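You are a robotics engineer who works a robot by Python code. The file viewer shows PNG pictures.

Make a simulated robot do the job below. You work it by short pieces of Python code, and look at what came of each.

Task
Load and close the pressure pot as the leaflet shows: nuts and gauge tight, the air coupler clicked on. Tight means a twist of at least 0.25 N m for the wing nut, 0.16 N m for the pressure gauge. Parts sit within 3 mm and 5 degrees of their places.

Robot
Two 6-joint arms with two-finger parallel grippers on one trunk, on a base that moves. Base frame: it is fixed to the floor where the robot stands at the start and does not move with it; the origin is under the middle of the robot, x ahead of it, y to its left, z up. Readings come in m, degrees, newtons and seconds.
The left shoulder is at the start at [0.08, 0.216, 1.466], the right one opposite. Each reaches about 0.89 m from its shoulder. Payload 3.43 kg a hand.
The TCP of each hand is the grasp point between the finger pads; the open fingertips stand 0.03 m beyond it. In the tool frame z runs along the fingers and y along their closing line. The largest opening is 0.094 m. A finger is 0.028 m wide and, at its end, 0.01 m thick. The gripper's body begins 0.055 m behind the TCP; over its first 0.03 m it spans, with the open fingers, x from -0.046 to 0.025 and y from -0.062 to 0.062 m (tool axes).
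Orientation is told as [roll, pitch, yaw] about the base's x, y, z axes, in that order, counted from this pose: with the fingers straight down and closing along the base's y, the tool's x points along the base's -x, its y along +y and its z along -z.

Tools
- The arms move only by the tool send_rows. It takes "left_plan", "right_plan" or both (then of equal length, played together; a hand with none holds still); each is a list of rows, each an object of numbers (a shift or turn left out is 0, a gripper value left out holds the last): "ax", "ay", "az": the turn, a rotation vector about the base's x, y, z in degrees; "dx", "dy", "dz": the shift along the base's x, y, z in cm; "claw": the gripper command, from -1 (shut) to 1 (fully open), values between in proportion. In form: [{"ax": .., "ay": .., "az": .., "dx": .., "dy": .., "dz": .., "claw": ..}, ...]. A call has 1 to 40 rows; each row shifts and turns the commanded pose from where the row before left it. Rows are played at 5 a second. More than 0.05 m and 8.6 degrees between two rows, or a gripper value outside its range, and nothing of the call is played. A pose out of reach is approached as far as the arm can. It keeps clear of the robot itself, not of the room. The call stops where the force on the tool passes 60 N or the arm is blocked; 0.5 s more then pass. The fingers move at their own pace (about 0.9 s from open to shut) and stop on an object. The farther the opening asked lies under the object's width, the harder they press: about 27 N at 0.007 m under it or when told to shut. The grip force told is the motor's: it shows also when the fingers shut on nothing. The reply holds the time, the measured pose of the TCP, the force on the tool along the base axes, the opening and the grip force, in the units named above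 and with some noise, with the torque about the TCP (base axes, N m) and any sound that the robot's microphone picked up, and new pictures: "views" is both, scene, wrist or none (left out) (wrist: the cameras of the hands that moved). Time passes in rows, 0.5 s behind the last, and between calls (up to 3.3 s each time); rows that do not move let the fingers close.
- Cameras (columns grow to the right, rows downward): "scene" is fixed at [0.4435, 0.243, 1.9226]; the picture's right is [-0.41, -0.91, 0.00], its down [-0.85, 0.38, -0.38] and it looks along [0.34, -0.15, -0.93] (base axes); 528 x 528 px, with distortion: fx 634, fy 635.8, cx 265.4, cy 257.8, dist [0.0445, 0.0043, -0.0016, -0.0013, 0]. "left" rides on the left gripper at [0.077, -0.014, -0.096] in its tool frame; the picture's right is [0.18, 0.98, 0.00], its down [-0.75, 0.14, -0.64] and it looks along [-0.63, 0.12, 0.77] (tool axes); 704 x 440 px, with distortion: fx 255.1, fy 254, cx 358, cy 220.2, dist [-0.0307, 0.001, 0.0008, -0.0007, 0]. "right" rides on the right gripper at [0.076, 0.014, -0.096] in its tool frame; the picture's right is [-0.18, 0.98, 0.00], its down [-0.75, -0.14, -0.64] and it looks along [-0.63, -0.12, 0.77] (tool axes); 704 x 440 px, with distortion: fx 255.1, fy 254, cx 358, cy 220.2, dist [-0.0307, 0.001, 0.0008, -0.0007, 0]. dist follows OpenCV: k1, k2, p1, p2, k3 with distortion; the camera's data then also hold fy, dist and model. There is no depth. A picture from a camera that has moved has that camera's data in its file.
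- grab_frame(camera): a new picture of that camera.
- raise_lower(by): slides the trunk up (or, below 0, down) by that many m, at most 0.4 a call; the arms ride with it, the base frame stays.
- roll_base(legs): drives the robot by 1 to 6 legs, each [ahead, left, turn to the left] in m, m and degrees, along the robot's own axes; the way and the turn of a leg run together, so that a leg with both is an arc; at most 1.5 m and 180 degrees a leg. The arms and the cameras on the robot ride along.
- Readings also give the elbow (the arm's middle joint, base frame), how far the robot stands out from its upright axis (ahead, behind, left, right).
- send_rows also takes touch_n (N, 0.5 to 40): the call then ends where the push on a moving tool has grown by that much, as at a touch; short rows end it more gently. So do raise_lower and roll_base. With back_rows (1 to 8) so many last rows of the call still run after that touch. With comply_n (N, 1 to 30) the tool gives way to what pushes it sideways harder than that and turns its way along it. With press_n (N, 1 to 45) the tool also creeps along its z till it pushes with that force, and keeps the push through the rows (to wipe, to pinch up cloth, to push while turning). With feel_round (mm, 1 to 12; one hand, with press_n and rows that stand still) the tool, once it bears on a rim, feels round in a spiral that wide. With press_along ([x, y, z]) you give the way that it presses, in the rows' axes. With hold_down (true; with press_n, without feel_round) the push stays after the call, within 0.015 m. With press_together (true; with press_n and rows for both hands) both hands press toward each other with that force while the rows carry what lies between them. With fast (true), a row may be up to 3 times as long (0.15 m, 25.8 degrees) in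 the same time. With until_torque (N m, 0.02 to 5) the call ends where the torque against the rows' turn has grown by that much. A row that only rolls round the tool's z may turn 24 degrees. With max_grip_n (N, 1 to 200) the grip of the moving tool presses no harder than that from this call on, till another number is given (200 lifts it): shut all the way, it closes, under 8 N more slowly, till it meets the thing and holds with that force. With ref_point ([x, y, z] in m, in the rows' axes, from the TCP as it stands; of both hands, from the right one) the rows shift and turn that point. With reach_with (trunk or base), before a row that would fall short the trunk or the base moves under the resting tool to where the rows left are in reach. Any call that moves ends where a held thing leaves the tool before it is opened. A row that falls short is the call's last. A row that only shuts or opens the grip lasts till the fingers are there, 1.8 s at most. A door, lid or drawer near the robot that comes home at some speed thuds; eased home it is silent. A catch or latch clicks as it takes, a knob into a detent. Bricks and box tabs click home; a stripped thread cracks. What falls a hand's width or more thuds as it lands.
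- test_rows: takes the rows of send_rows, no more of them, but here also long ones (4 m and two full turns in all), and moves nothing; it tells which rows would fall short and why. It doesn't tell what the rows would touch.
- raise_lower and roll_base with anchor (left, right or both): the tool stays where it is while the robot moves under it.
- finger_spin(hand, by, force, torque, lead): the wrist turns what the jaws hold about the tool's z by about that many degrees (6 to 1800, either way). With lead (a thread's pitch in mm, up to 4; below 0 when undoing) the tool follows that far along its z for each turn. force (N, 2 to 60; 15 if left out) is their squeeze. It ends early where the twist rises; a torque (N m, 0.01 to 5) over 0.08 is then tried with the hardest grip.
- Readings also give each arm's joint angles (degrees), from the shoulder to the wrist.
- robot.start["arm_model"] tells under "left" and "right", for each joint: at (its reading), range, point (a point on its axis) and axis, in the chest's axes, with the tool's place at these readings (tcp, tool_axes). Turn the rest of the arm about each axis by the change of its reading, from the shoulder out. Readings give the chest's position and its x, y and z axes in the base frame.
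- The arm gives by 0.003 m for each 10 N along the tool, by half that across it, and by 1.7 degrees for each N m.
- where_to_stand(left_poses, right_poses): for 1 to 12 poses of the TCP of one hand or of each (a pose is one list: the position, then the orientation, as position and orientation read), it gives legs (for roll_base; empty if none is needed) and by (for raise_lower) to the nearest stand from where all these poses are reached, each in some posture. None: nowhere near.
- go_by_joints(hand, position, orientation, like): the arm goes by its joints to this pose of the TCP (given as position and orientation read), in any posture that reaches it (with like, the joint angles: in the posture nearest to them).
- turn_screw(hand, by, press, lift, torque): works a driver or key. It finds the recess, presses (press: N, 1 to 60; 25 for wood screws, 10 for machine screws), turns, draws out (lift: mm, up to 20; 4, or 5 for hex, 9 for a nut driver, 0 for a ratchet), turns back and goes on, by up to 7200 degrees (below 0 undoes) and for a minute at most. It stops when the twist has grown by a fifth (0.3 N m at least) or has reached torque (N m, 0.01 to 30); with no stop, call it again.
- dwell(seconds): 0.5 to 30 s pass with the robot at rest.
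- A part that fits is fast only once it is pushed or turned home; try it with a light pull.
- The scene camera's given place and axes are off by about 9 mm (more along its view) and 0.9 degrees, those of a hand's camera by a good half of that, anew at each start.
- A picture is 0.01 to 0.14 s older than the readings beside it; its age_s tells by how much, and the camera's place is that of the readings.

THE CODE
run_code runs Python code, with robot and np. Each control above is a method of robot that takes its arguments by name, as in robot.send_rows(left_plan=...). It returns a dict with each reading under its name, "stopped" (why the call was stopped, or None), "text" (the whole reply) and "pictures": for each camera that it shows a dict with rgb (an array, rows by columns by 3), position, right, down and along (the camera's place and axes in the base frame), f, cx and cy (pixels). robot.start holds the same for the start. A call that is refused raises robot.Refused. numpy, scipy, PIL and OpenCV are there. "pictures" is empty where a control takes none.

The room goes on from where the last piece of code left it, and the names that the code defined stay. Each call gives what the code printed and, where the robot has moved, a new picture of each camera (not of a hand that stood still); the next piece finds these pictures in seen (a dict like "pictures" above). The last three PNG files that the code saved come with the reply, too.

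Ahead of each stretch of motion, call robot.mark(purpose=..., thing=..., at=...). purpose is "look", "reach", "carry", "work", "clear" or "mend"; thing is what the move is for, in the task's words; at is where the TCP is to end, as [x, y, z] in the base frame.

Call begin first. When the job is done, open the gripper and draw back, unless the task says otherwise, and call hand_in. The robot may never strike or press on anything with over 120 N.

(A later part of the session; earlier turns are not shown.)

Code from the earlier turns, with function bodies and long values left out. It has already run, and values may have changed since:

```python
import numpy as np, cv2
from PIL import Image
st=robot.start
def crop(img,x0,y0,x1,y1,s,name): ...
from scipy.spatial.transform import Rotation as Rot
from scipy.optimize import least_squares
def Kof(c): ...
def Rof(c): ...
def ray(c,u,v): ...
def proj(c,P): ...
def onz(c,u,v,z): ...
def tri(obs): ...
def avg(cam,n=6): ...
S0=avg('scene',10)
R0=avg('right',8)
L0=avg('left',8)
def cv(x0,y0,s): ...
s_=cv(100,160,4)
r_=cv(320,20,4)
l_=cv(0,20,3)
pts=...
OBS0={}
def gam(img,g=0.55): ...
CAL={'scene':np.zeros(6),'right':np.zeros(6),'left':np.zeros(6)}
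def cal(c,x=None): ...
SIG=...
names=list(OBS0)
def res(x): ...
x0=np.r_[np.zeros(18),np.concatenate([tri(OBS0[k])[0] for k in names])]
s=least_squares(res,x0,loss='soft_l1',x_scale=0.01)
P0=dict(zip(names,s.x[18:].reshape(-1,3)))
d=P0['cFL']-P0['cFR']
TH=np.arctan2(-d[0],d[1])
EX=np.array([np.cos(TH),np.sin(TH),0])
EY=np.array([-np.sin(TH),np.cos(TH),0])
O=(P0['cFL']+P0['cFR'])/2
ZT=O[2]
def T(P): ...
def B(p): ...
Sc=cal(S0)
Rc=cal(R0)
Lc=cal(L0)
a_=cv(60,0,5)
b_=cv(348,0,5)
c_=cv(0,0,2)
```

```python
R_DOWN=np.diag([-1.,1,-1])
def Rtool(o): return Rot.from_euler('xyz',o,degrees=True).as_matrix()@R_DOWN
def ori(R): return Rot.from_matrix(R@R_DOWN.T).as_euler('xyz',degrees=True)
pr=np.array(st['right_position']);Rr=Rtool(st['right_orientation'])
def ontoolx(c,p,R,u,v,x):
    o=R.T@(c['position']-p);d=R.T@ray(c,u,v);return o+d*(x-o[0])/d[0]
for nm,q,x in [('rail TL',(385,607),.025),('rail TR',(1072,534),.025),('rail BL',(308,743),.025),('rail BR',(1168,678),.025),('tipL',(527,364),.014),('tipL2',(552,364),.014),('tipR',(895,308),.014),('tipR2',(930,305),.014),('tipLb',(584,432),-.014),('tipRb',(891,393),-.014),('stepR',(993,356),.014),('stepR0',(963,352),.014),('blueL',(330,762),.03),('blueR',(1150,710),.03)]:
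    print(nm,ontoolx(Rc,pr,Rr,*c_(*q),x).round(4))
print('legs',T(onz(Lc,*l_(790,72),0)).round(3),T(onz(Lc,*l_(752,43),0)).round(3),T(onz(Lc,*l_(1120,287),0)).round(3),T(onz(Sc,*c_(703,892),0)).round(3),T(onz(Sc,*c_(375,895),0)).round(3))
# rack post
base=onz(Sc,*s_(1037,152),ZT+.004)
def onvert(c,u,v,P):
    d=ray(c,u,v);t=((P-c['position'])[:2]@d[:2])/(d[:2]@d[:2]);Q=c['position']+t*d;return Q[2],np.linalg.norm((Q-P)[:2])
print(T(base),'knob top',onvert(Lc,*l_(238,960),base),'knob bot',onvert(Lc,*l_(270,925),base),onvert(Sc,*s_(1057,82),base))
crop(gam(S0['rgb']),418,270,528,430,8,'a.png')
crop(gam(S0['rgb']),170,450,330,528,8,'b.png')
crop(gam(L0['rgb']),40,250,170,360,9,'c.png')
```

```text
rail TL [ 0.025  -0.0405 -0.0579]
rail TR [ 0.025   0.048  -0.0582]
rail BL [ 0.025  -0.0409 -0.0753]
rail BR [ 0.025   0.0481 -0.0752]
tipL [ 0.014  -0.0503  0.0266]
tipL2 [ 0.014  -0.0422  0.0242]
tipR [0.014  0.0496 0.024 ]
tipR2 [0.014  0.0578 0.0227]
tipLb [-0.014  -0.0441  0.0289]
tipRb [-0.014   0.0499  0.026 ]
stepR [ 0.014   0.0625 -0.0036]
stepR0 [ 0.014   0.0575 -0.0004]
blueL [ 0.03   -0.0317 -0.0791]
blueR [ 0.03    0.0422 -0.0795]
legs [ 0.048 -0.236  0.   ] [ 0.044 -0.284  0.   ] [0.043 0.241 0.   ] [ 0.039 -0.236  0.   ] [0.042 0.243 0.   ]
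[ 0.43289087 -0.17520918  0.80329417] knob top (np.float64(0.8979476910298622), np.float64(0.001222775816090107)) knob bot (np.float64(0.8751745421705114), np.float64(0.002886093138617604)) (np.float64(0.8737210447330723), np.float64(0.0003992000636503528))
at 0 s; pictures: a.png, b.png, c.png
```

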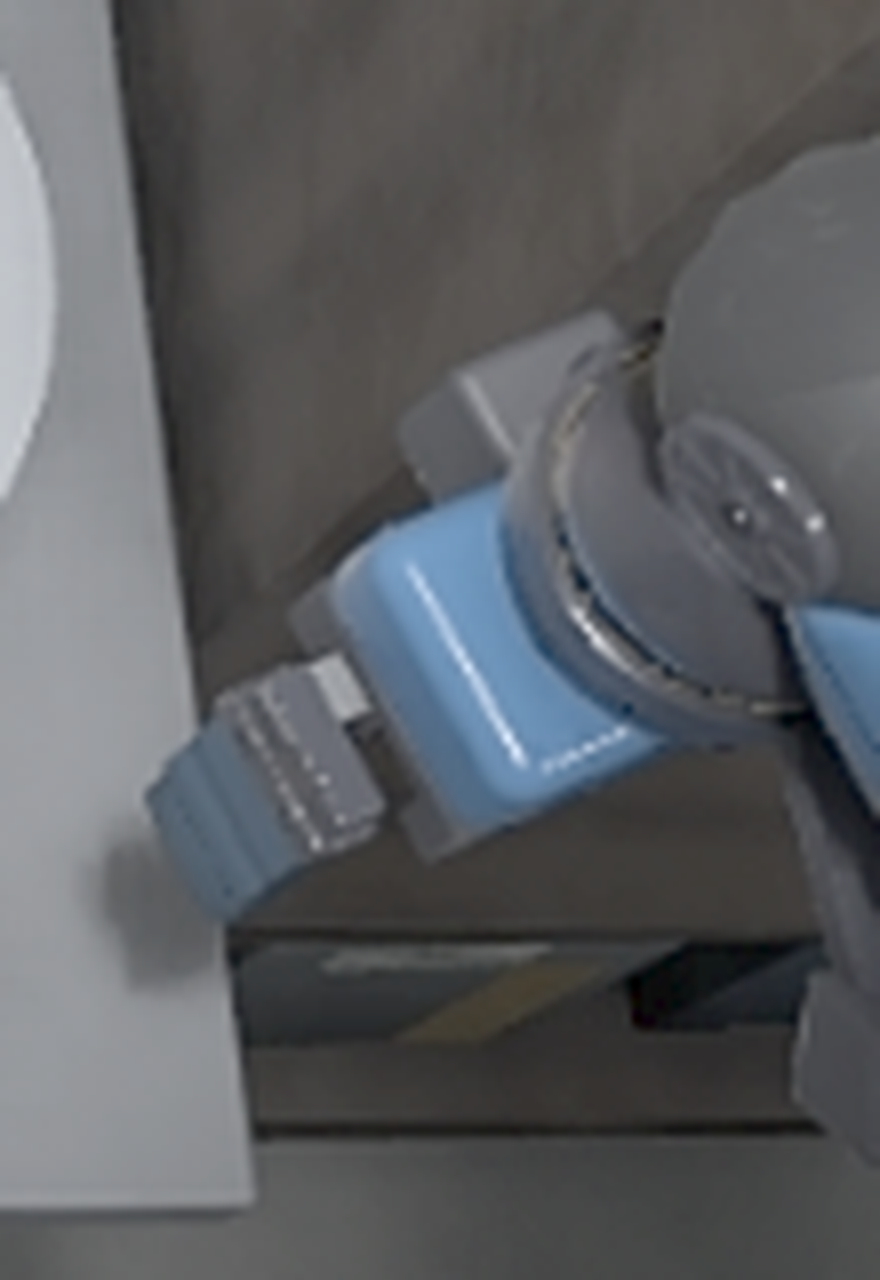

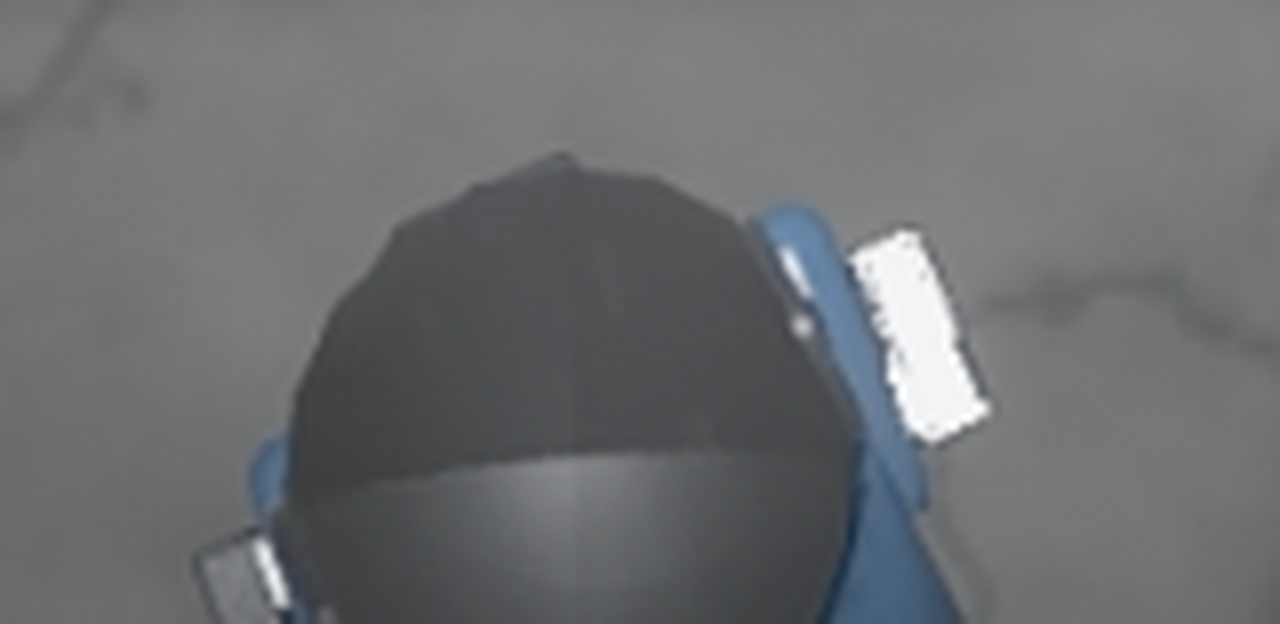

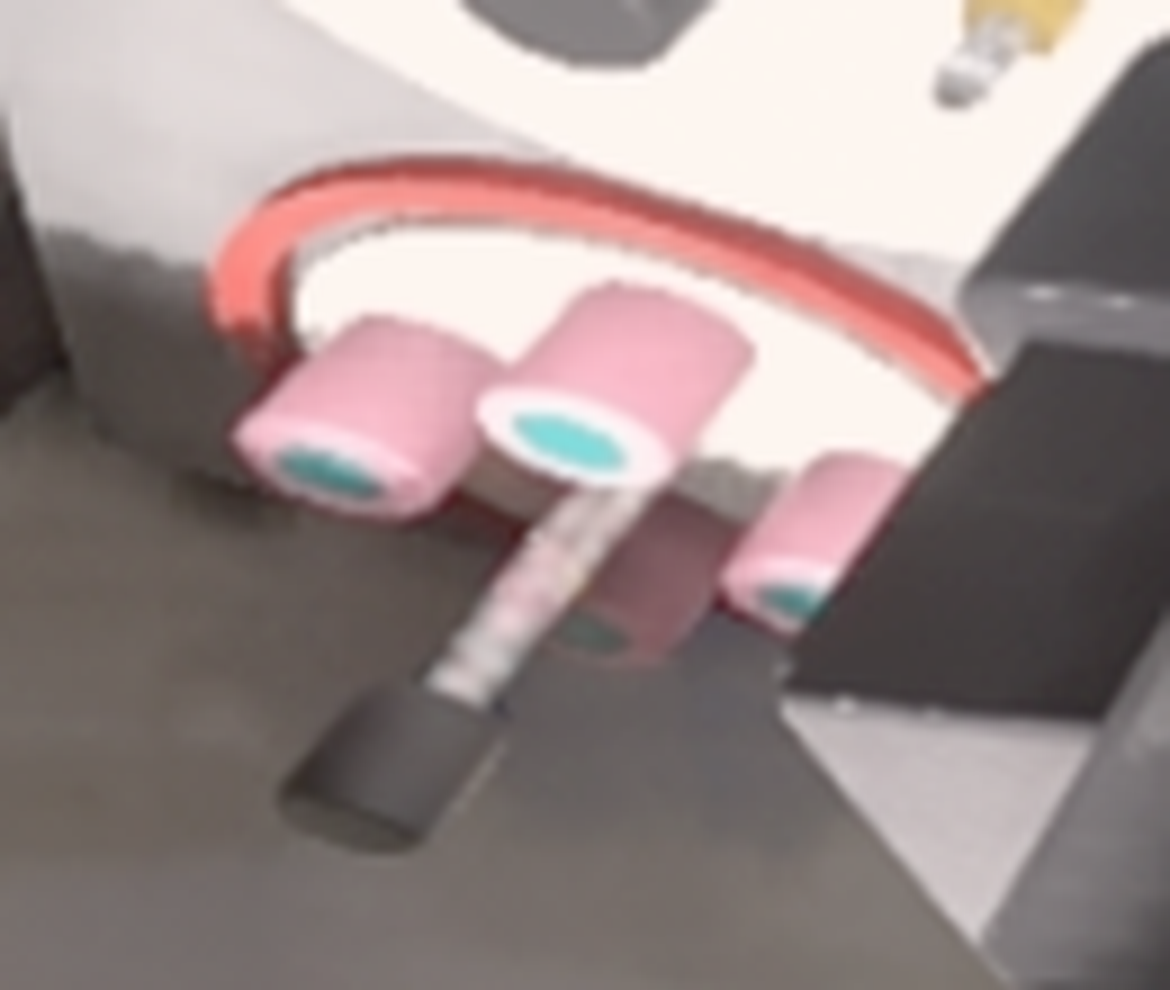

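```python
im=cv2.resize(gam(S0['rgb'],.45),None,fx=3,fy=3,interpolation=cv2.INTER_CUBIC)
for x in [.2,.3,.4]:
    for y in [-.4,-.3,-.2,-.1,0,.1]:
        u,v=proj(Sc,[x,y,0])[0];cv2.circle(im,(int(u*3+1),int(v*3+1)),3,(255,0,0),-1);cv2.putText(im,f'{x},{y}',(int(u*3)+4,int(v*3)),0,.5,(255,255,0),1)
Image.fromarray(im[1100:]).save('a.png')
crop(gam(L0['rgb']),0,0,704,440,2,'b.png')
AM=st['arm_model']
def fk(hand,q):
    m=AM[hand];R=np.eye(3);t=np.zeros(3);pts=[]
    for i in range(7):
        p=np.array(m['point'][i]);a=np.array(m['axis'][i],float);pts.append(R@p+t)
        if i==2: continue
        Ri=Rot.from_rotvec(a/np.linalg.norm(a)*np.radians(q[i]-m['at'][i])).as_matrix()
        t=R@(p-Ri@p)+t;R=R@Ri
    return R@np.array(m['tcp'])+t,R@np.array(m['tool_axes']).T,np.array(pts)
IDX=[0,1,3,4,5,6]
def ik(hand,P,R,chest,q0):
    # chest: x,y,z,heading(deg) in base frame
    Rc_=Rot.from_euler('z',chest[3],degrees=True).as_matrix();p=Rc_.T@(np.array(P)-chest[:3]);Rl=Rc_.T@R
    rg=np.array(AM[hand]['range'])[IDX]
    def f(x):
        q=np.zeros(7);q[IDX]=x;a,b,_=fk(hand,q)
        return np.r_[(a-p)*1000,Rot.from_matrix(b@Rl.T).as_rotvec()*300]
    s=least_squares(f,np.clip(np.array(q0,float)[IDX],rg[:,0]+.01,rg[:,1]-.01),bounds=(rg[:,0],rg[:,1]),max_nfev=40)
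    q=np.zeros(7);q[IDX]=s.x;pts=fk(hand,q)[2]@Rc_.T+chest[:3]
    return q,np.linalg.norm(s.fun),pts
def RT(tilt=0,yaw=0,roll=0):
    # hand leaning toward the robot by tilt, azimuth yaw (table frame), then rolled about its own axis (ccw from above)
    return Rot.from_euler('z',np.degrees(TH)+yaw,degrees=True).as_matrix()@Rot.from_euler('y',-tilt,degrees=True).as_matrix()@Rot.from_euler('z',roll,degrees=True).as_matrix()@R_DOWN
def chestT(x,y,z,h): return np.r_[B([x,y,z]),np.degrees(TH)+h]
goals=[('right','rack',[.425,-.175,.892],RT(55)),('right','rackup',[.25,-.15,.97],RT(55)),('right','rackset',[.06,0,.892],RT(55,40)),('right','regr',[.065,0,.9],RT(0,40)),('right','regr up',[.065,0,1.07],RT(0,40)),('right','overpot',[.148,.154,1.07],RT(0,40)),('right','inpot',[.148,.154,.91],RT(0,40)),
('right','gask',[.42,-.103,.835],RT(33)),('right','gaskpot',[.135,.226,.955],RT(33)),('right','lid',[.215,-.168,.85],RT(0)),('right','lidpot',[.148,.154,.98],RT(0)),
('right','nutA',[.05,-.227,.835],RT(0)),('right','studFR',[.079,.085,.97],RT(0)),('right','studBR',[.217,.085,.97],RT(0)),('right','studFL',[.079,.223,.97],RT(0)),('right','studBL',[.217,.223,.97],RT(0)),('right','gauge',[.33,-.014,.87],RT(22)),('right','coupler',[.385,.053,.84],RT(30,20)),('right','nutD',[.42,.147,.835],RT(35,20)),
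('left','rack',[.425,-.175,.892],RT(58,-20)),('left','overpot',[.148,.154,1.07],RT(0,0)),('left','inpot',[.148,.154,.91],RT(0)),('left','gask',[.42,-.103,.835],RT(33)),('left','lid',[.215,-.168,.85],RT(0)),('left','nutB',[.05,-.086,.835],RT(0)),('left','nutC',[.192,-.015,.835],RT(0)),('left','studFL',[.079,.223,1.0],RT(0,30)),('left','studBL',[.217,.223,.97],RT(0,30)),('left','nutD',[.42,.147,.835],RT(35)),('left','coupler',[.385,.053,.84],RT(28)),('left','gauge',[.33,-.014,.87],RT(22))]
Q0=[0,20,0,80,0,-100,0]
for stand in [(-.36,-.09,15),(-.30,-.06,20)]:
    print(stand)
    for h,n,p,R in goals:
        print(h,n,[z for z in [1.2,1.25,1.3,1.35,1.4,1.45,1.5] if ik(h,B(p),R,chestT(stand[0],stand[1],z,stand[2]),Q0)[1]<1])
```

```text
(-0.36, -0.09, 15)
right rack [1.2, 1.25, 1.3, 1.35, 1.4, 1.45]
right rackup [1.2, 1.25, 1.3, 1.35, 1.4, 1.45, 1.5]
right rackset [1.2, 1.25, 1.3, 1.35, 1.4, 1.45, 1.5]
right regr [1.4, 1.45, 1.5]
right regr up []
right overpot [1.45, 1.5]
right inpot [1.3, 1.35, 1.4, 1.45]
right gask [1.2, 1.25, 1.3, 1.35]
right gaskpot [1.2, 1.25, 1.3, 1.35, 1.4, 1.45, 1.5]
right lid [1.3, 1.35, 1.4, 1.45, 1.5]
right lidpot [1.35, 1.4, 1.45, 1.5]
right nutA [1.35, 1.4, 1.45, 1.5]
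right studFR [1.4, 1.45, 1.5]
right studBR [1.35, 1.4, 1.45, 1.5]
right studFL [1.35, 1.4, 1.45, 1.5]
right studBL [1.2, 1.25, 1.3]
right gauge [1.2, 1.25, 1.3, 1.35, 1.4, 1.45]
right coupler [1.2, 1.25, 1.3, 1.35]
right nutD []
left rack [1.2]
left overpot [1.5]
left inpot [1.35, 1.4, 1.45, 1.5]
left gask []
left lid [1.2, 1.25, 1.3]
left nutB [1.3, 1.35, 1.4, 1.45, 1.5]
left nutC [1.25, 1.3, 1.35, 1.4]
left studFL [1.45, 1.5]
left studBL [1.35, 1.4, 1.45, 1.5]
left nutD [1.2]
left coupler [1.2, 1.25]
left gauge [1.2, 1.25, 1.3, 1.35]
(-0.3, -0.06, 20)
right rack [1.2, 1.25, 1.3, 1.35, 1.4, 1.45, 1.5]
right rackup [1.2, 1.25, 1.3, 1.35, 1.4, 1.45, 1.5]
right rackset [1.25, 1.3, 1.35, 1.4, 1.45, 1.5]
right regr [1.4, 1.45, 1.5]
right regr up []
right overpot [1.5]
right inpot [1.35, 1.4, 1.45, 1.5]
right gask [1.2, 1.25, 1.3, 1.35, 1.4, 1.45]
right gaskpot [1.25, 1.3, 1.35, 1.4, 1.45, 1.5]
right lid [1.35, 1.4, 1.45, 1.5]
right lidpot [1.4, 1.45, 1.5]
right nutA [1.3, 1.35, 1.4, 1.45, 1.5]
right studFR [1.45, 1.5]
right studBR [1.4, 1.45, 1.5]
right studFL [1.4, 1.45, 1.5]
right studBL [1.3, 1.35, 1.4, 1.45, 1.5]
right gauge [1.2, 1.25, 1.3, 1.35, 1.4, 1.45, 1.5]
right coupler [1.2, 1.25, 1.3, 1.35, 1.4, 1.45]
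right nutD [1.2, 1.25, 1.3, 1.35]
left rack [1.2, 1.25]
left overpot []
left inpot [1.35, 1.4, 1.45, 1.5]
left gask []
left lid [1.2, 1.25, 1.3, 1.35]
left nutB [1.3, 1.35, 1.4, 1.45, 1.5]
left nutC [1.25, 1.3, 1.35, 1.4, 1.45]
left studFL [1.5]
left studBL [1.4, 1.45, 1.5]
left nutD [1.2, 1.25, 1.3]
left coupler [1.2, 1.25, 1.3, 1.35]
left gauge [1.2, 1.25, 1.3, 1.35, 1.4]
at 0 s; pictures: a.png, b.png
```

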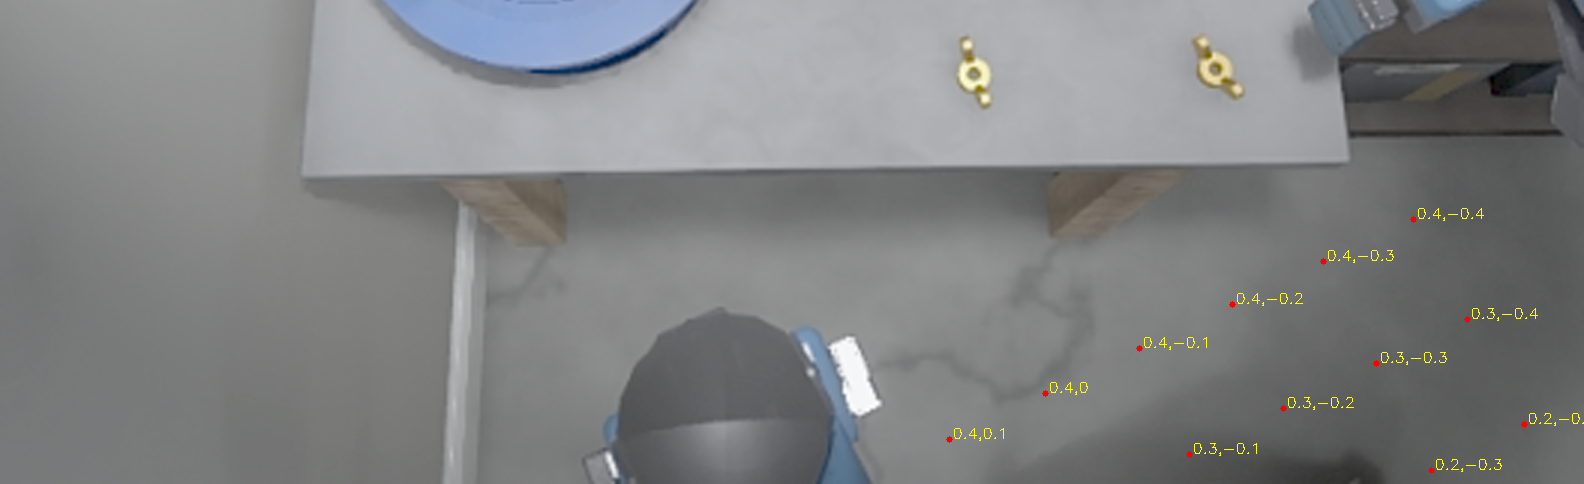

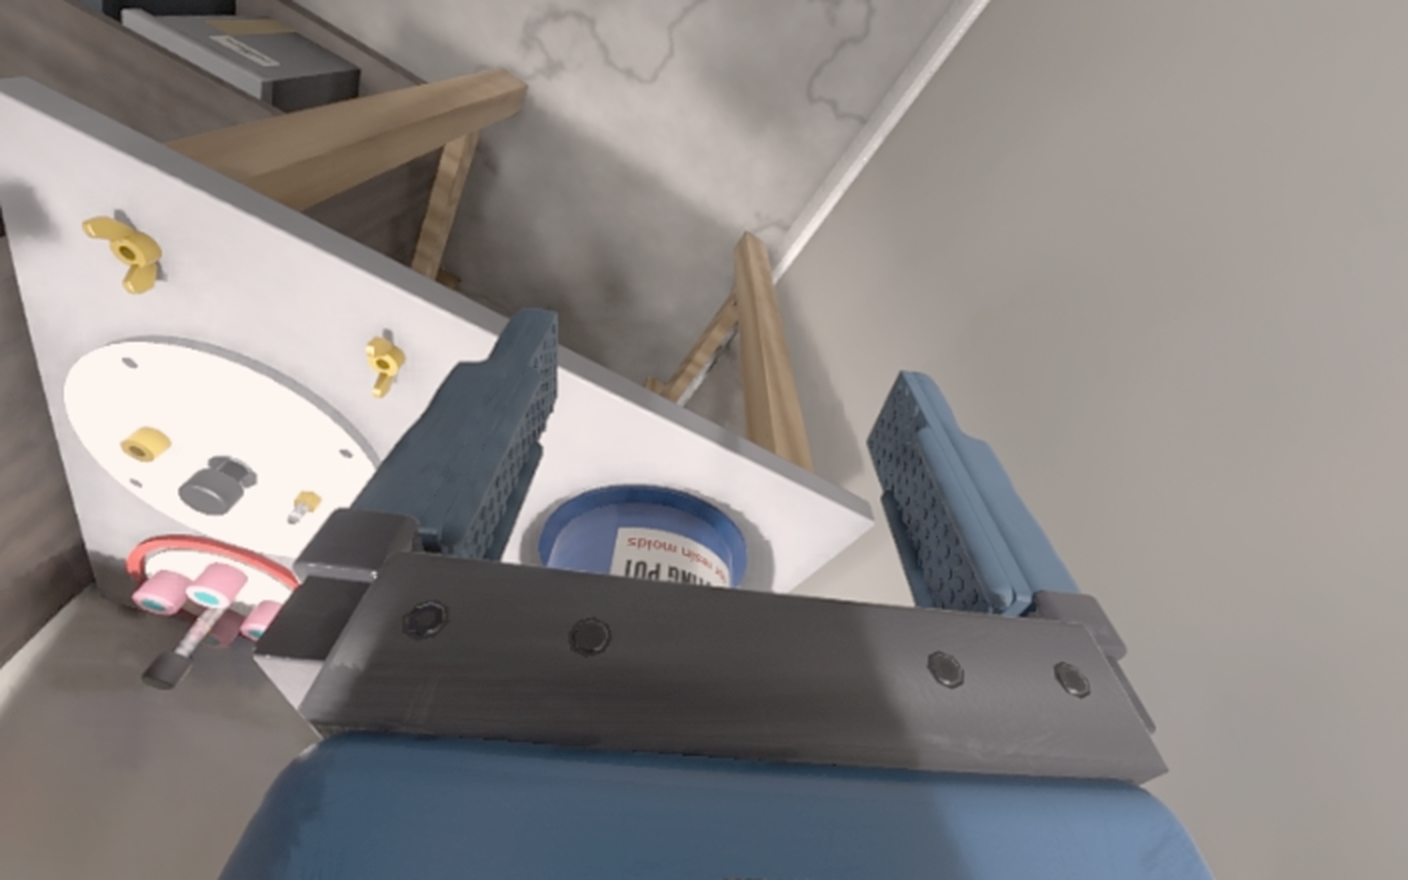

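```python
def lineYZ(c,uv):
    d=ray(c,*uv);o=T(c['position']);return o[1:],np.array([d@EY,d[2]])
def isect(L):
    A=np.zeros((2,2));b=np.zeros(2)
    for o,d in L: d=d/np.linalg.norm(d);M=np.eye(2)-np.outer(d,d);A+=M;b+=M@o
    return np.linalg.solve(A,b)
print('wall',isect([lineYZ(Sc,(450/3-.33,(1100+350)/3)),lineYZ(Lc,c_(990,1)),lineYZ(Rc,c_(1160,1))]))
def width(u0,u1,z): return onz(Sc,*u0,z),onz(Sc,*u1,z)
a,b=width(a_(511,742),b_(411,730),1.105);W=np.linalg.norm(a-b);print(W,T(a))
for z in [1.16,1.18,1.2,1.22,1.24]:
    a,b=width(a_(464,303),b_(489,298),z);print(z,np.linalg.norm(a-b),T(a))
def hand_pts(w):
    P=[]
    for sy in(-1,1):
        for z in np.linspace(-.05,.025,6):
            for x in(-.009,.009): P.append([x,sy*(w/2+(.005 if z>0 else .009)),z,.0055 if z>0 else .007])
        for x in(-.02,.02):
            for z in(-.06,-.072): P.append([x,sy*.04,z,.007]);P.append([x,sy*.015,z,.007])
        for x in(-.02,.02):
            for z in(-.088,-.11): P.append([x,sy*.03,z,.012])
    P+=[[-.034,0,-.085,.015],[-.036,0,-.11,.015],[0,0,-.135,.042],[0,0,-.165,.04],[0,0,-.205,.042],[.087,.016,-.108,.031],[.06,.01,-.135,.02]]
    return np.array(P)
def dbox(p,lo,hi):
    d=np.maximum(np.array(lo)-p,p-np.array(hi));return np.linalg.norm(np.maximum(d,0),axis=1)+np.minimum(d.max(1),0)
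def dcyl(p,c,r,z0,z1):
    d=np.c_[np.linalg.norm(p[:,:2]-c,axis=1)-r,np.maximum(z0-p[:,2],p[:,2]-z1)];return np.linalg.norm(np.maximum(d,0),axis=1)+np.minimum(d.max(1),0)
def dring(p,c,r0,r1,z0,z1):
    rr=np.linalg.norm(p[:,:2]-c,axis=1);d=np.c_[np.maximum(rr-r1,r0-rr),np.maximum(z0-p[:,2],p[:,2]-z1)];return np.linalg.norm(np.maximum(d,0),axis=1)+np.minimum(d.max(1),0)
POT=np.array([.148,.154])
ENV={'table':lambda p:dbox(p,[0,-.302,.76],[.55,.302,.8]),'wall':lambda p:.305-p[:,1],'back':lambda p:.515-p[:,0],'unit':lambda p:dbox(p,[.13,-1.2,0],[.6,-.312,2]),
'shelf':lambda p:dbox(p,[.335,-.265,1.07],[.6,.215,1.10]),'leaf':lambda p:dbox(p,[.36,-.24,1.1],[.6,.19,1.4]),
'pot':lambda p:np.minimum(dring(p,POT,.07,.111,.91,.924),dring(p,POT,.07,.09,.8,.92)),
'studs':lambda p:np.min([dcyl(p,POT+[a,b],.004,.92,.956) for a in(-.069,.069) for b in(-.069,.069)],0),
'lid':lambda p:np.minimum(dcyl(p,[.215,-.168],.111,.8,.812),dbox(p,[.198,-.235,.8],[.232,-.105,.846])),'gauge':lambda p:dcyl(p,[.332,-.014],.021,.8,.865)}
def clear(hand,P,R,chest,q0,w=.094):
    q,e,j=ik(hand,P,R,chest,q0);H=hand_pts(w).copy()
    if hand=='left':H[:,1]*=-1
    pts=[np.c_[H[:,:3]@R.T+P,H[:,3]]]
    for a,b,r in((j[1],j[3],.055),(j[3],j[4],.05),(j[4],j[5],.043)): pts.append(np.c_[np.linspace(a,b,8),np.full(8,r)])
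    pts=np.vstack(pts);p=T(pts[:,:3])
    return q,e,{k:float((f(p)-pts[:,3]).min()) for k,f in ENV.items()},j
def show(d,lim=.04): return {k:round(v,3) for k,v in d.items() if v<lim}
ST=chestT(-.345,-.125,1.4644,32);print('stand',ST)
def rel(P,R,ch): Rz=Rot.from_euler('z',ch[3],degrees=True).as_matrix();return Rz.T@(P-ch[:3]),Rz.T@R
def ab(p,R,ch): Rz=Rot.from_euler('z',ch[3],degrees=True).as_matrix();return Rz@p+ch[:3],Rz@R
CH0=np.array([.0004,-.001,1.4644,0.05])
TR=rel(B([.19,-.035,1.07]),RT(72,8),ST);TL=rel(B([-.15,.15,.99]),RT(38,8),ST)
for h,t in(('right',TR),('left',TL)):
    P,R=ab(*t,CH0);print(h,P.round(3),ori(R).round(1),T(P).round(3))
    for s in np.linspace(0,1,7):
        ch=CH0+(ST-CH0)*s;P,R=ab(*t,ch);q,e,d,j=clear(h,P,R,ch,[0,-20,0,110,0,-50,0]);print(q.round(),round(e,1),show(d,.08),T(j[3]).round(2))
```

```text
wall [0.32741525 0.1075809 ]
0.40384235160998766 [0.36292799 0.16885222 1.105     ]
1.16 0.4364136889393953 [0.47933573 0.17949253 1.16      ]
1.18 0.4250658975628638 [0.46286637 0.17541392 1.18      ]
1.2 0.4137181061863324 [0.44639701 0.17133531 1.2       ]
1.22 0.40237031480980096 [0.42992765 0.1672567  1.22      ]
1.24 0.39102252343326954 [0.41345829 0.16317809 1.24      ]
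stand [0.21093476 0.17948422 1.4644     9.33196703]
right [ 0.502 -0.208  1.07 ] [ -0.  -72.  -23.9] [ 0.073 -0.37   1.07 ]
[-20. -15.   0. 117. -56. -52.  59.] 0.0 {'unit': 0.024} [-0.36 -0.58  1.11]
[-20. -15.   0. 117. -56. -52.  59.] 0.0 {'unit': 0.004} [-0.33 -0.54  1.11]
[-20. -15.   0. 117. -56. -52.  59.] 0.0 {'unit': -0.003} [-0.3  -0.49  1.11]
[-20. -15.   0. 117. -56. -52.  59.] 0.0 {'unit': 0.046} [-0.28 -0.45  1.11]
[-20. -15.   0. 117. -56. -52.  59.] 0.0 {} [-0.25 -0.4   1.11]
[-20. -15.   0. 117. -56. -52.  59.] 0.0 {} [-0.23 -0.36  1.11]
[-20. -15.   0. 117. -56. -52.  59.] 0.0 {} [-0.2  -0.31  1.11]
left [0.311 0.129 0.99 ] [ -0. -38. -24.] [-0.233 -0.133  0.99 ]
[-17. -39.   0. 134.   5. -58.  -9.] 0.0 {} [-0.68 -0.16  1.16]
[-17. -39.   0. 134.   5. -58.  -9.] 0.0 {} [-0.66 -0.13  1.16]
[-17. -39.   0. 134.   5. -58.  -9.] 0.0 {} [-0.65 -0.09  1.16]
[-17. -39.   0. 134.   5. -58.  -9.] 0.0 {} [-0.63 -0.06  1.16]
[-17. -39.   0. 134.   5. -58.  -9.] 0.0 {} [-0.61 -0.02  1.16]
[-17. -39.   0. 134.   5. -58.  -9.] 0.0 {} [-0.6   0.01  1.16]
[-17. -39.   0. 134.   5. -58.  -9.] 0.0 {} [-0.58  0.05  1.16]
at 0 s; pictures: none, as the robot has not moved
```

```python
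from scipy.spatial.transform import Slerp
from scipy.ndimage import gaussian_filter1d
ENV['wall']=lambda p:.322-p[:,1]
NOW=dict(st);CLAW={'left':1.,'right':1.}
def pose(h): return np.array(NOW[h+'_position'],float),Rtool(NOW[h+'_orientation'])
def chest():
    ax=np.array(NOW['chest axes']);return np.r_[NOW['chest position'],np.degrees(np.arctan2(ax[0][1],ax[0][0]))]
def cl(w): return float(np.clip(w/.094*2-1,-1,1))
def plan(h,wps,v=.035,wv=7.,n=None,blend=.6,start=None):
    # wps: list of (P,R,opening or None); returns poses along an eased, corner-rounded path
    P,R=pose(h) if start is None else start
    Ps=[P];Rs=[R];Cs=[CLAW[h]]
    for p,r,w in wps: Ps.append(np.array(p,float));Rs.append(Rs[-1] if r is None else r);Cs.append(Cs[-1] if w is None else cl(w))
    Ps=np.array(Ps);ro=Rot.from_matrix(Rs)
    L=[max(np.linalg.norm(Ps[i+1]-Ps[i])/v,np.degrees((ro[i+1]*ro[i].inv()).magnitude())/wv,.02) for i in range(len(wps))]
    s=np.r_[0,np.cumsum(L)];ss=np.linspace(0,s[-1],600)
    D=np.c_[[np.interp(ss,s,Ps[:,k]) for k in range(3)]].T
    if len(wps)>1 and blend>0:
        E=np.vstack([2*D[0]-D[:0:-1],D,2*D[-1]-D[-2::-1]]);D=gaussian_filter1d(E,min(blend/(ss[1]),100),axis=0)[599:1199]
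    if n is None: n=int(np.ceil(s[-1]+(2 if s[-1]>2 else .5)))
    t=(np.arange(n)+.5);sp=np.minimum(np.minimum(t,n-t)/2.,1);u=np.r_[0,np.cumsum(sp)]/sp.sum()*s[-1];u=np.clip(u,0,s[-1])
    return np.c_[[np.interp(u,ss,D[:,k]) for k in range(3)]].T,Slerp(s,ro)(u),np.interp(u,s,Cs)
def rows(pl):
    P,R,C=pl;out=[]
    for i in range(1,len(P)):
        d=(P[i]-P[i-1])*100;a=(R[i]*R[i-1].inv()).as_rotvec(degrees=True)
        out.append(dict(dx=float(d[0]),dy=float(d[1]),dz=float(d[2]),ax=float(a[0]),ay=float(a[1]),az=float(a[2]),claw=float(np.clip(C[i],-1,1))))
    return out
def check(h,pl,lim=.04,step=2,ch=None,skip=()):
    q=np.array(NOW[h+'_joint angles']);P,R,C=pl;ch=chest() if ch is None else ch
    for i in sorted(set(list(range(0,len(P),step))+[len(P)-1])):
        q,e,d,j=clear(h,P[i],R[i].as_matrix(),ch,q,(C[i]+1)*.047)
        print(i,T(P[i]).round(3),q.round().astype(int),round(e,1),{k:v for k,v in show(d,lim).items() if k not in skip})
def tpose(h):
    P,R=pose(h);M=Rot.from_euler('z',-TH).as_matrix()@R@R_DOWN.T
    return T(P).round(4),Rot.from_matrix(M).as_euler('xyz',degrees=True).round(1)
def upd(r,h='right',quiet=False):
    NOW.update({k:v for k,v in r.items() if k!='pictures'})
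    known=set(st)
    if not quiet:
        print('t',r.get('t'),'stop:',r['stopped'],*tpose(h),'F',r.get(h+'_ft_force'),'M',r.get(h+'_wrist_torque'),'w',r.get(h+'_grip_width'),r.get(h+'_finger_force'),{k:v for k,v in r.items() if k not in known})
    return r
def send(h,rw,quiet=False,**kw):
    r=robot.send_rows(**{h+'_plan':rw},**kw)
    for x in rw:
        if 'claw' in x: CLAW[h]=x['claw']
    return upd(r,h,quiet)
TR=rel(B([.14,-.025,1.085]),RT(70,8),ST);TL=rel(B([-.15,.15,.99]),RT(38,5),ST)
plR=plan('right',[(*ab(*TR,CH0),.055)]);plL=plan('left',[(*ab(*TL,CH0),None)],n=len(plR[0])-1)
check('right',plR,.08);check('left',plL,.08)
for s in np.linspace(0,1,9):
    ch=CH0+(ST-CH0)*s;print(show(clear('right',*ab(*TR,ch),ch,[-20,-15,0,117,-56,-52,59],.055)[2],.08))
print(robot.test_rows(left_plan=rows(plL),right_plan=rows(plR))['text'])
```

```text
0 [ 0.061 -0.302  1.   ] [ -10   16    0   95    0 -111   10] 0.0 {'unit': 0.027}
2 [ 0.058 -0.306  1.008] [ -11   12    0  102   -3 -108   12] 0.0 {'unit': 0.037}
4 [ 0.051 -0.316  1.023] [-13   5   0 112  -9 -99  16] 0.0 {'unit': 0.044}
6 [ 0.045 -0.325  1.039] [-17  -2   0 119 -17 -89  22] 0.0 {'unit': 0.05}
8 [ 0.038 -0.334  1.054] [-21  -9   0 123 -27 -79  32] 0.0 {'unit': 0.057}
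10 [ 0.032 -0.343  1.07 ] [-26 -14   0 124 -41 -69  44] 0.0 {'unit': 0.065}
12 [ 0.026 -0.351  1.083] [-30 -17   0 123 -56 -64  59] 0.0 {'unit': 0.072}
13 [ 0.025 -0.352  1.085] [-30 -18   0 123 -58 -64  61] 0.0 {'unit': 0.072}
0 [-0.147  0.044  0.999] [   7    6    0  108    0 -114   -7] 0.0 {}
2 [-0.154  0.028  0.999] [   6    2    0  112    1 -111   -8] 0.0 {}
4 [-0.17  -0.004  0.997] [   4   -6    0  120    4 -105  -10] 0.0 {}
6 [-0.186 -0.036  0.995] [  1 -14   0 127   6 -96 -12] 0.0 {}
8 [-0.202 -0.069  0.993] [ -2 -23   0 131   8 -85 -14] 0.0 {}
10 [-0.217 -0.101  0.992] [ -6 -31   0 133  10 -73 -16] 0.0 {}
12 [-0.231 -0.129  0.99 ] [-12 -38   0 134  10 -60 -16] 0.0 {}
13 [-0.233 -0.133  0.99 ] [-13 -39   0 134  10 -59 -16] 0.0 {}
{'unit': 0.072}
{'unit': 0.058}
{'unit': 0.043}
{'unit': 0.055}
{}
{}
{}
{}
{}
every row is in reach
at 0 s; pictures: scene
```

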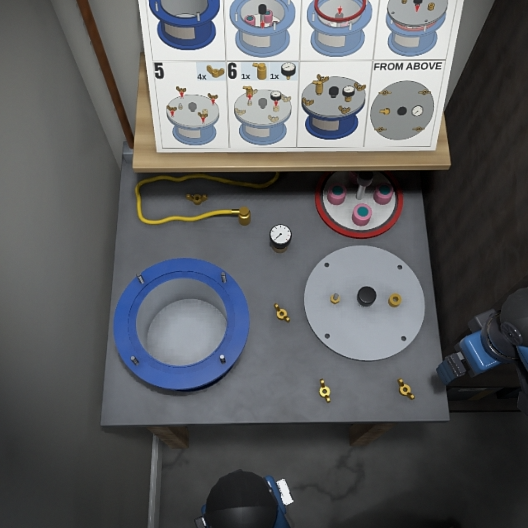

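```python
PICS={'S0':S0,'R0':R0,'L0':L0}
for c,h in((R0,'right'),(L0,'left')): c['tcp'],c['Rt']=pose(h);c['w']=NOW[h+'_grip_width']
def snap(cam,key,n=5):
    c=avg(cam,n);c['name']=cam
    if cam!='scene': c['tcp'],c['Rt']=pose(cam);c['w']=NOW[cam+'_grip_width']
    PICS[key]=c;return c
robot.mark(purpose='reach',thing='mold rack',at=B([.14,-.025,1.085]).tolist())
r=upd(robot.send_rows(left_plan=rows(plL),right_plan=rows(plR)));CLAW['right']=plR[2][-1]
print(r['text'])
snap('right','R1');snap('left','L1');snap('scene','S1')
if r['stopped'] is None:
    x,y,hd=NOW['robot x, y, heading'];turn=ST[3]-hd;d=ST[:2]-np.array(NOW['chest position'][:2])
    a=np.radians(hd+turn/2);leg=[float(d[0]*np.cos(a)+d[1]*np.sin(a)),float(-d[0]*np.sin(a)+d[1]*np.cos(a)),float(turn)]
    r=upd(robot.roll_base(legs=[leg]));print(leg,r['text'])
    print(T(chest()[:3]),chest()[3]-np.degrees(TH))
    snap('right','R2');snap('left','L2');snap('scene','S2')
    Image.fromarray(cv2.resize(PICS['R2']['rgb'][::-1,::-1],None,fx=2,fy=2,interpolation=cv2.INTER_LANCZOS4)).save('a.png')
    crop(PICS['R1']['rgb'],0,0,704,440,2,'b.png')
```

```text
t 3.1 stop: None [ 0.0248 -0.3529  1.0843] [ -0.5 -69.7  -0.9] F [0.2, -0.2, 0.8] M [-0.01, 0.0, 0.01] w 0.0559 0.1 {"left joints allow a turn about the tool's z of": [150.0, -180.0], "right joints allow a turn about the tool's z of": [110.0, -230.0]}
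t: 3.1
left_position: [0.3123, 0.1298, 0.99]
left_orientation: [0.3, -38.1, -27.0]
left_ft_force: [-0.5, -0.4, 0.4]
left_wrist_torque: [-0.01, -0.01, -0.02]
left_grip_width: 0.0942
left_finger_force: 0.1
left_joint angles: [-13.7, -38.5, 0.0, 134.0, 9.3, -58.5, -15.3]
left_elbow: [-0.1097, 0.2611, 1.159]
right_position: [0.4643, -0.1733, 1.0843]
right_orientation: [-0.5, -69.7, -23.6]
right_ft_force: [0.2, -0.2, 0.8]
right_wrist_torque: [-0.01, 0.0, 0.01]
right_grip_width: 0.0559
right_finger_force: 0.1
right_joint angles: [-30.1, -17.6, 0.0, 122.7, -57.8, -63.9, 60.5]
right_elbow: [0.0195, -0.2573, 1.1094]
left joints allow a turn about the tool's z of: [150.0, -180.0]
right joints allow a turn about the tool's z of: [110.0, -230.0]
trunk travel left (down, up): [-0.797, 0.043]
robot x, y, heading: [-0.0042, 0.0007, 0.1]
stands out: [0.51, 0.332, 0.322, 0.323]
chest position: [0.0003, -0.0009, 1.4644]
chest axes: [[1.0, 0.0, -0.0001], [0.0, 1.0, 0.0], [0.0001, 0.0, 1.0]]
t 5.6 stop: None [ 0.1408 -0.0268  1.0858] [  0.2 -69.9   7.9] F [-0.5, -0.5, 0.5] M [0.01, -0.03, 0.0] w 0.0559 0.0 {}
[0.22475221498342415, 0.16245587014675317, 9.231967028011509] t: 5.6
left_position: [0.4964, 0.3582, 0.9909]
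left_orientation: [0.3, -38.0, -17.6]
left_ft_force: [0.2, 0.0, -0.3]
left_wrist_torque: [-0.01, -0.01, 0.05]
left_grip_width: 0.0942
left_finger_force: 0.0
left_joint angles: [-13.6, -38.6, 0.0, 134.0, 9.4, -58.5, -15.4]
left_elbow: [0.0604, 0.4223, 1.1623]
right_position: [0.6971, 0.0829, 1.0858]
right_orientation: [0.2, -69.9, -14.8]
right_ft_force: [-0.5, -0.5, 0.5]
right_wrist_torque: [0.01, -0.03, 0.0]
right_grip_width: 0.0559
right_finger_force: 0.0
right_joint angles: [-30.0, -17.7, 0.0, 122.8, -57.8, -63.8, 60.5]
right_elbow: [0.2681, -0.0682, 1.1111]
trunk travel left (down, up): [-0.797, 0.043]
robot x, y, heading: [0.2167, 0.1807, 9.5]
stands out: [0.509, 0.404, 0.354, 0.342]
chest position: [0.2092, 0.1782, 1.4653]
chest axes: [[0.9865, 0.1637, 0.0016], [-0.1637, 0.9865, 0.0012], [-0.0014, -0.0014, 1.0]]
[-0.34610582 -0.12685358  1.4653    ] 32.08985148743258
at 6 s; pictures: scene, right, left, a.png, b.png
```

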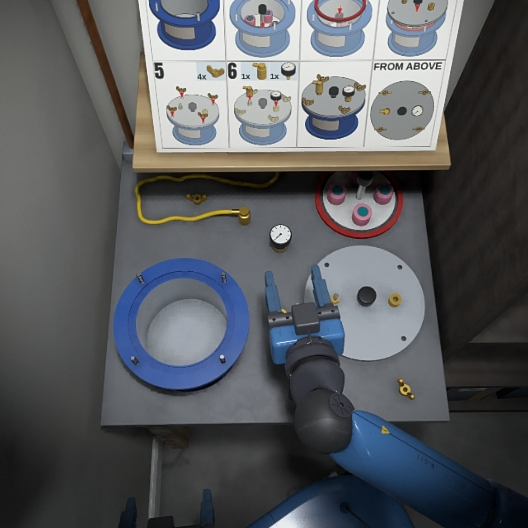

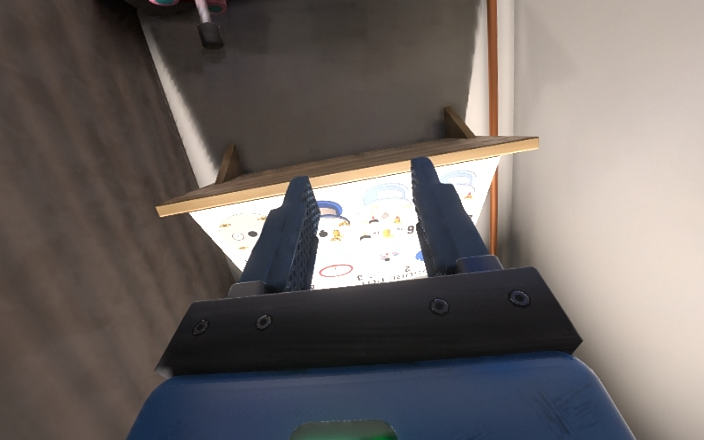

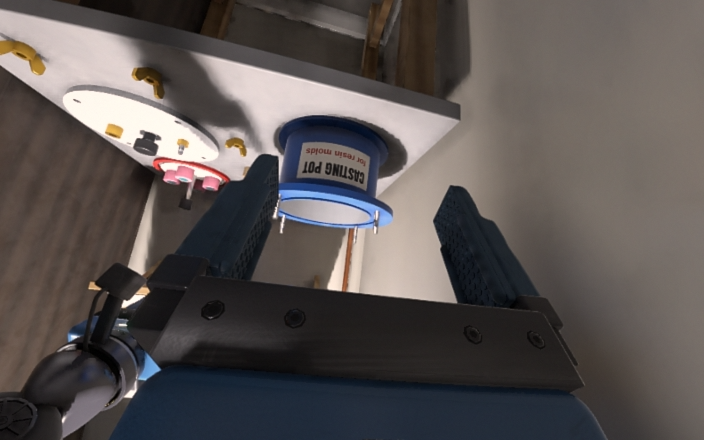

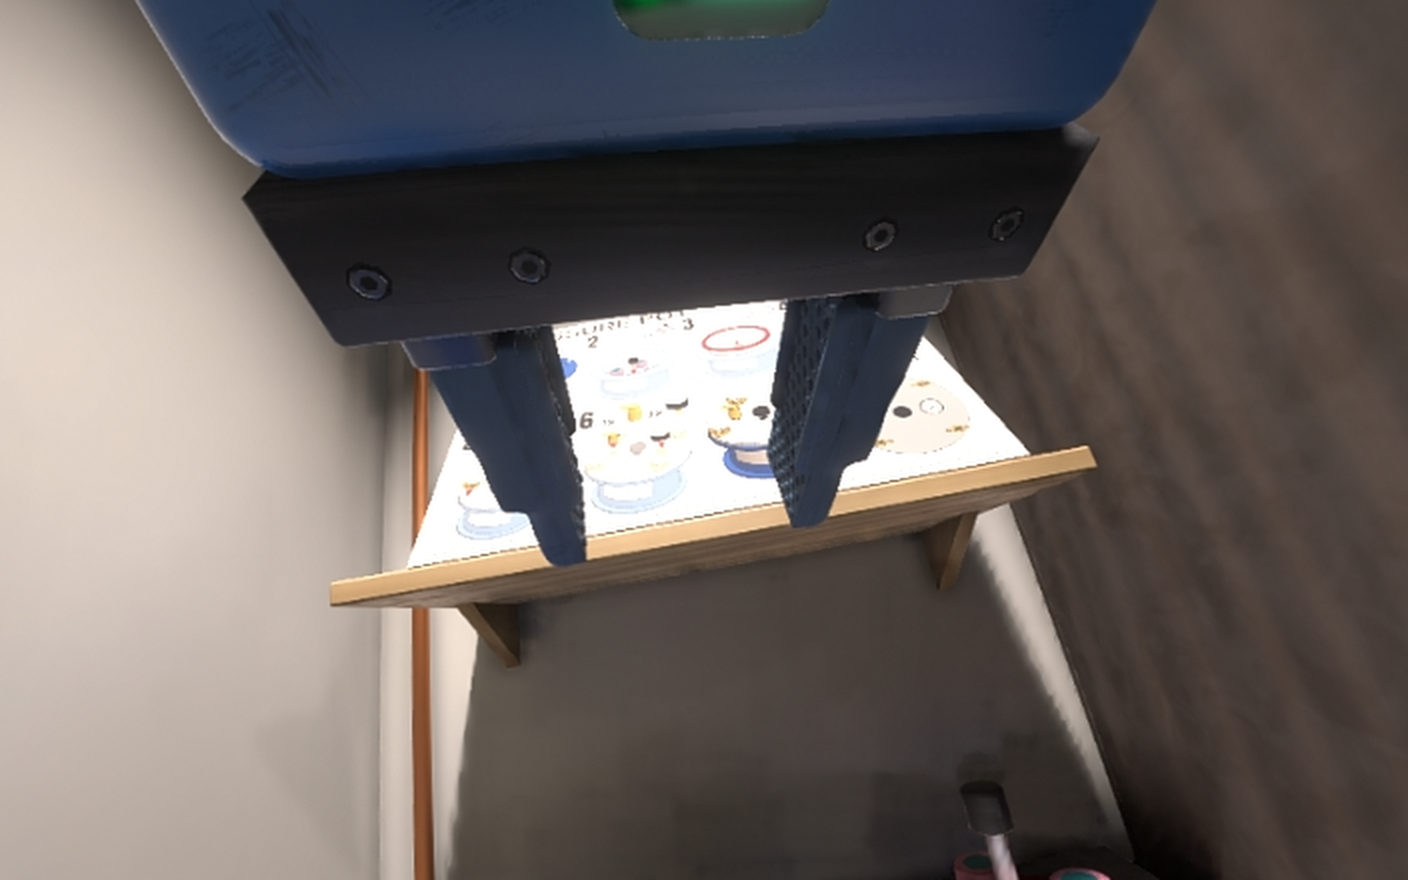

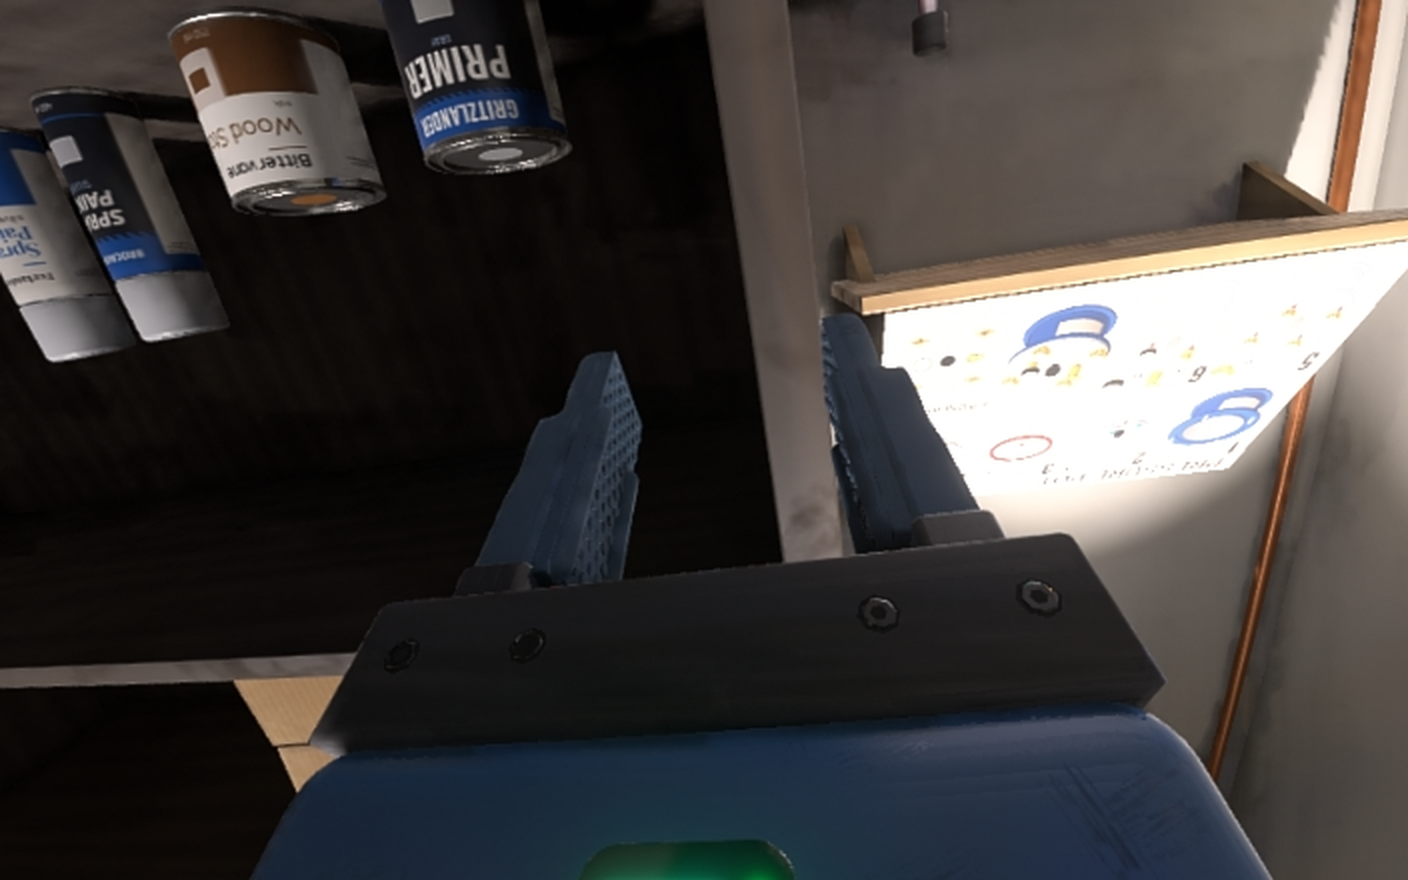

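```python
crop(gam(PICS['L2']['rgb'],.8),0,20,260,230,6,'a.png')
crop(gam(PICS['L2']['rgb'],.8),255,90,475,250,7,'b.png')
crop(gam(PICS['L2']['rgb'],.7),0,240,200,440,6,'c.png')
```

```text
at 6 s; pictures: a.png, b.png, c.png
```

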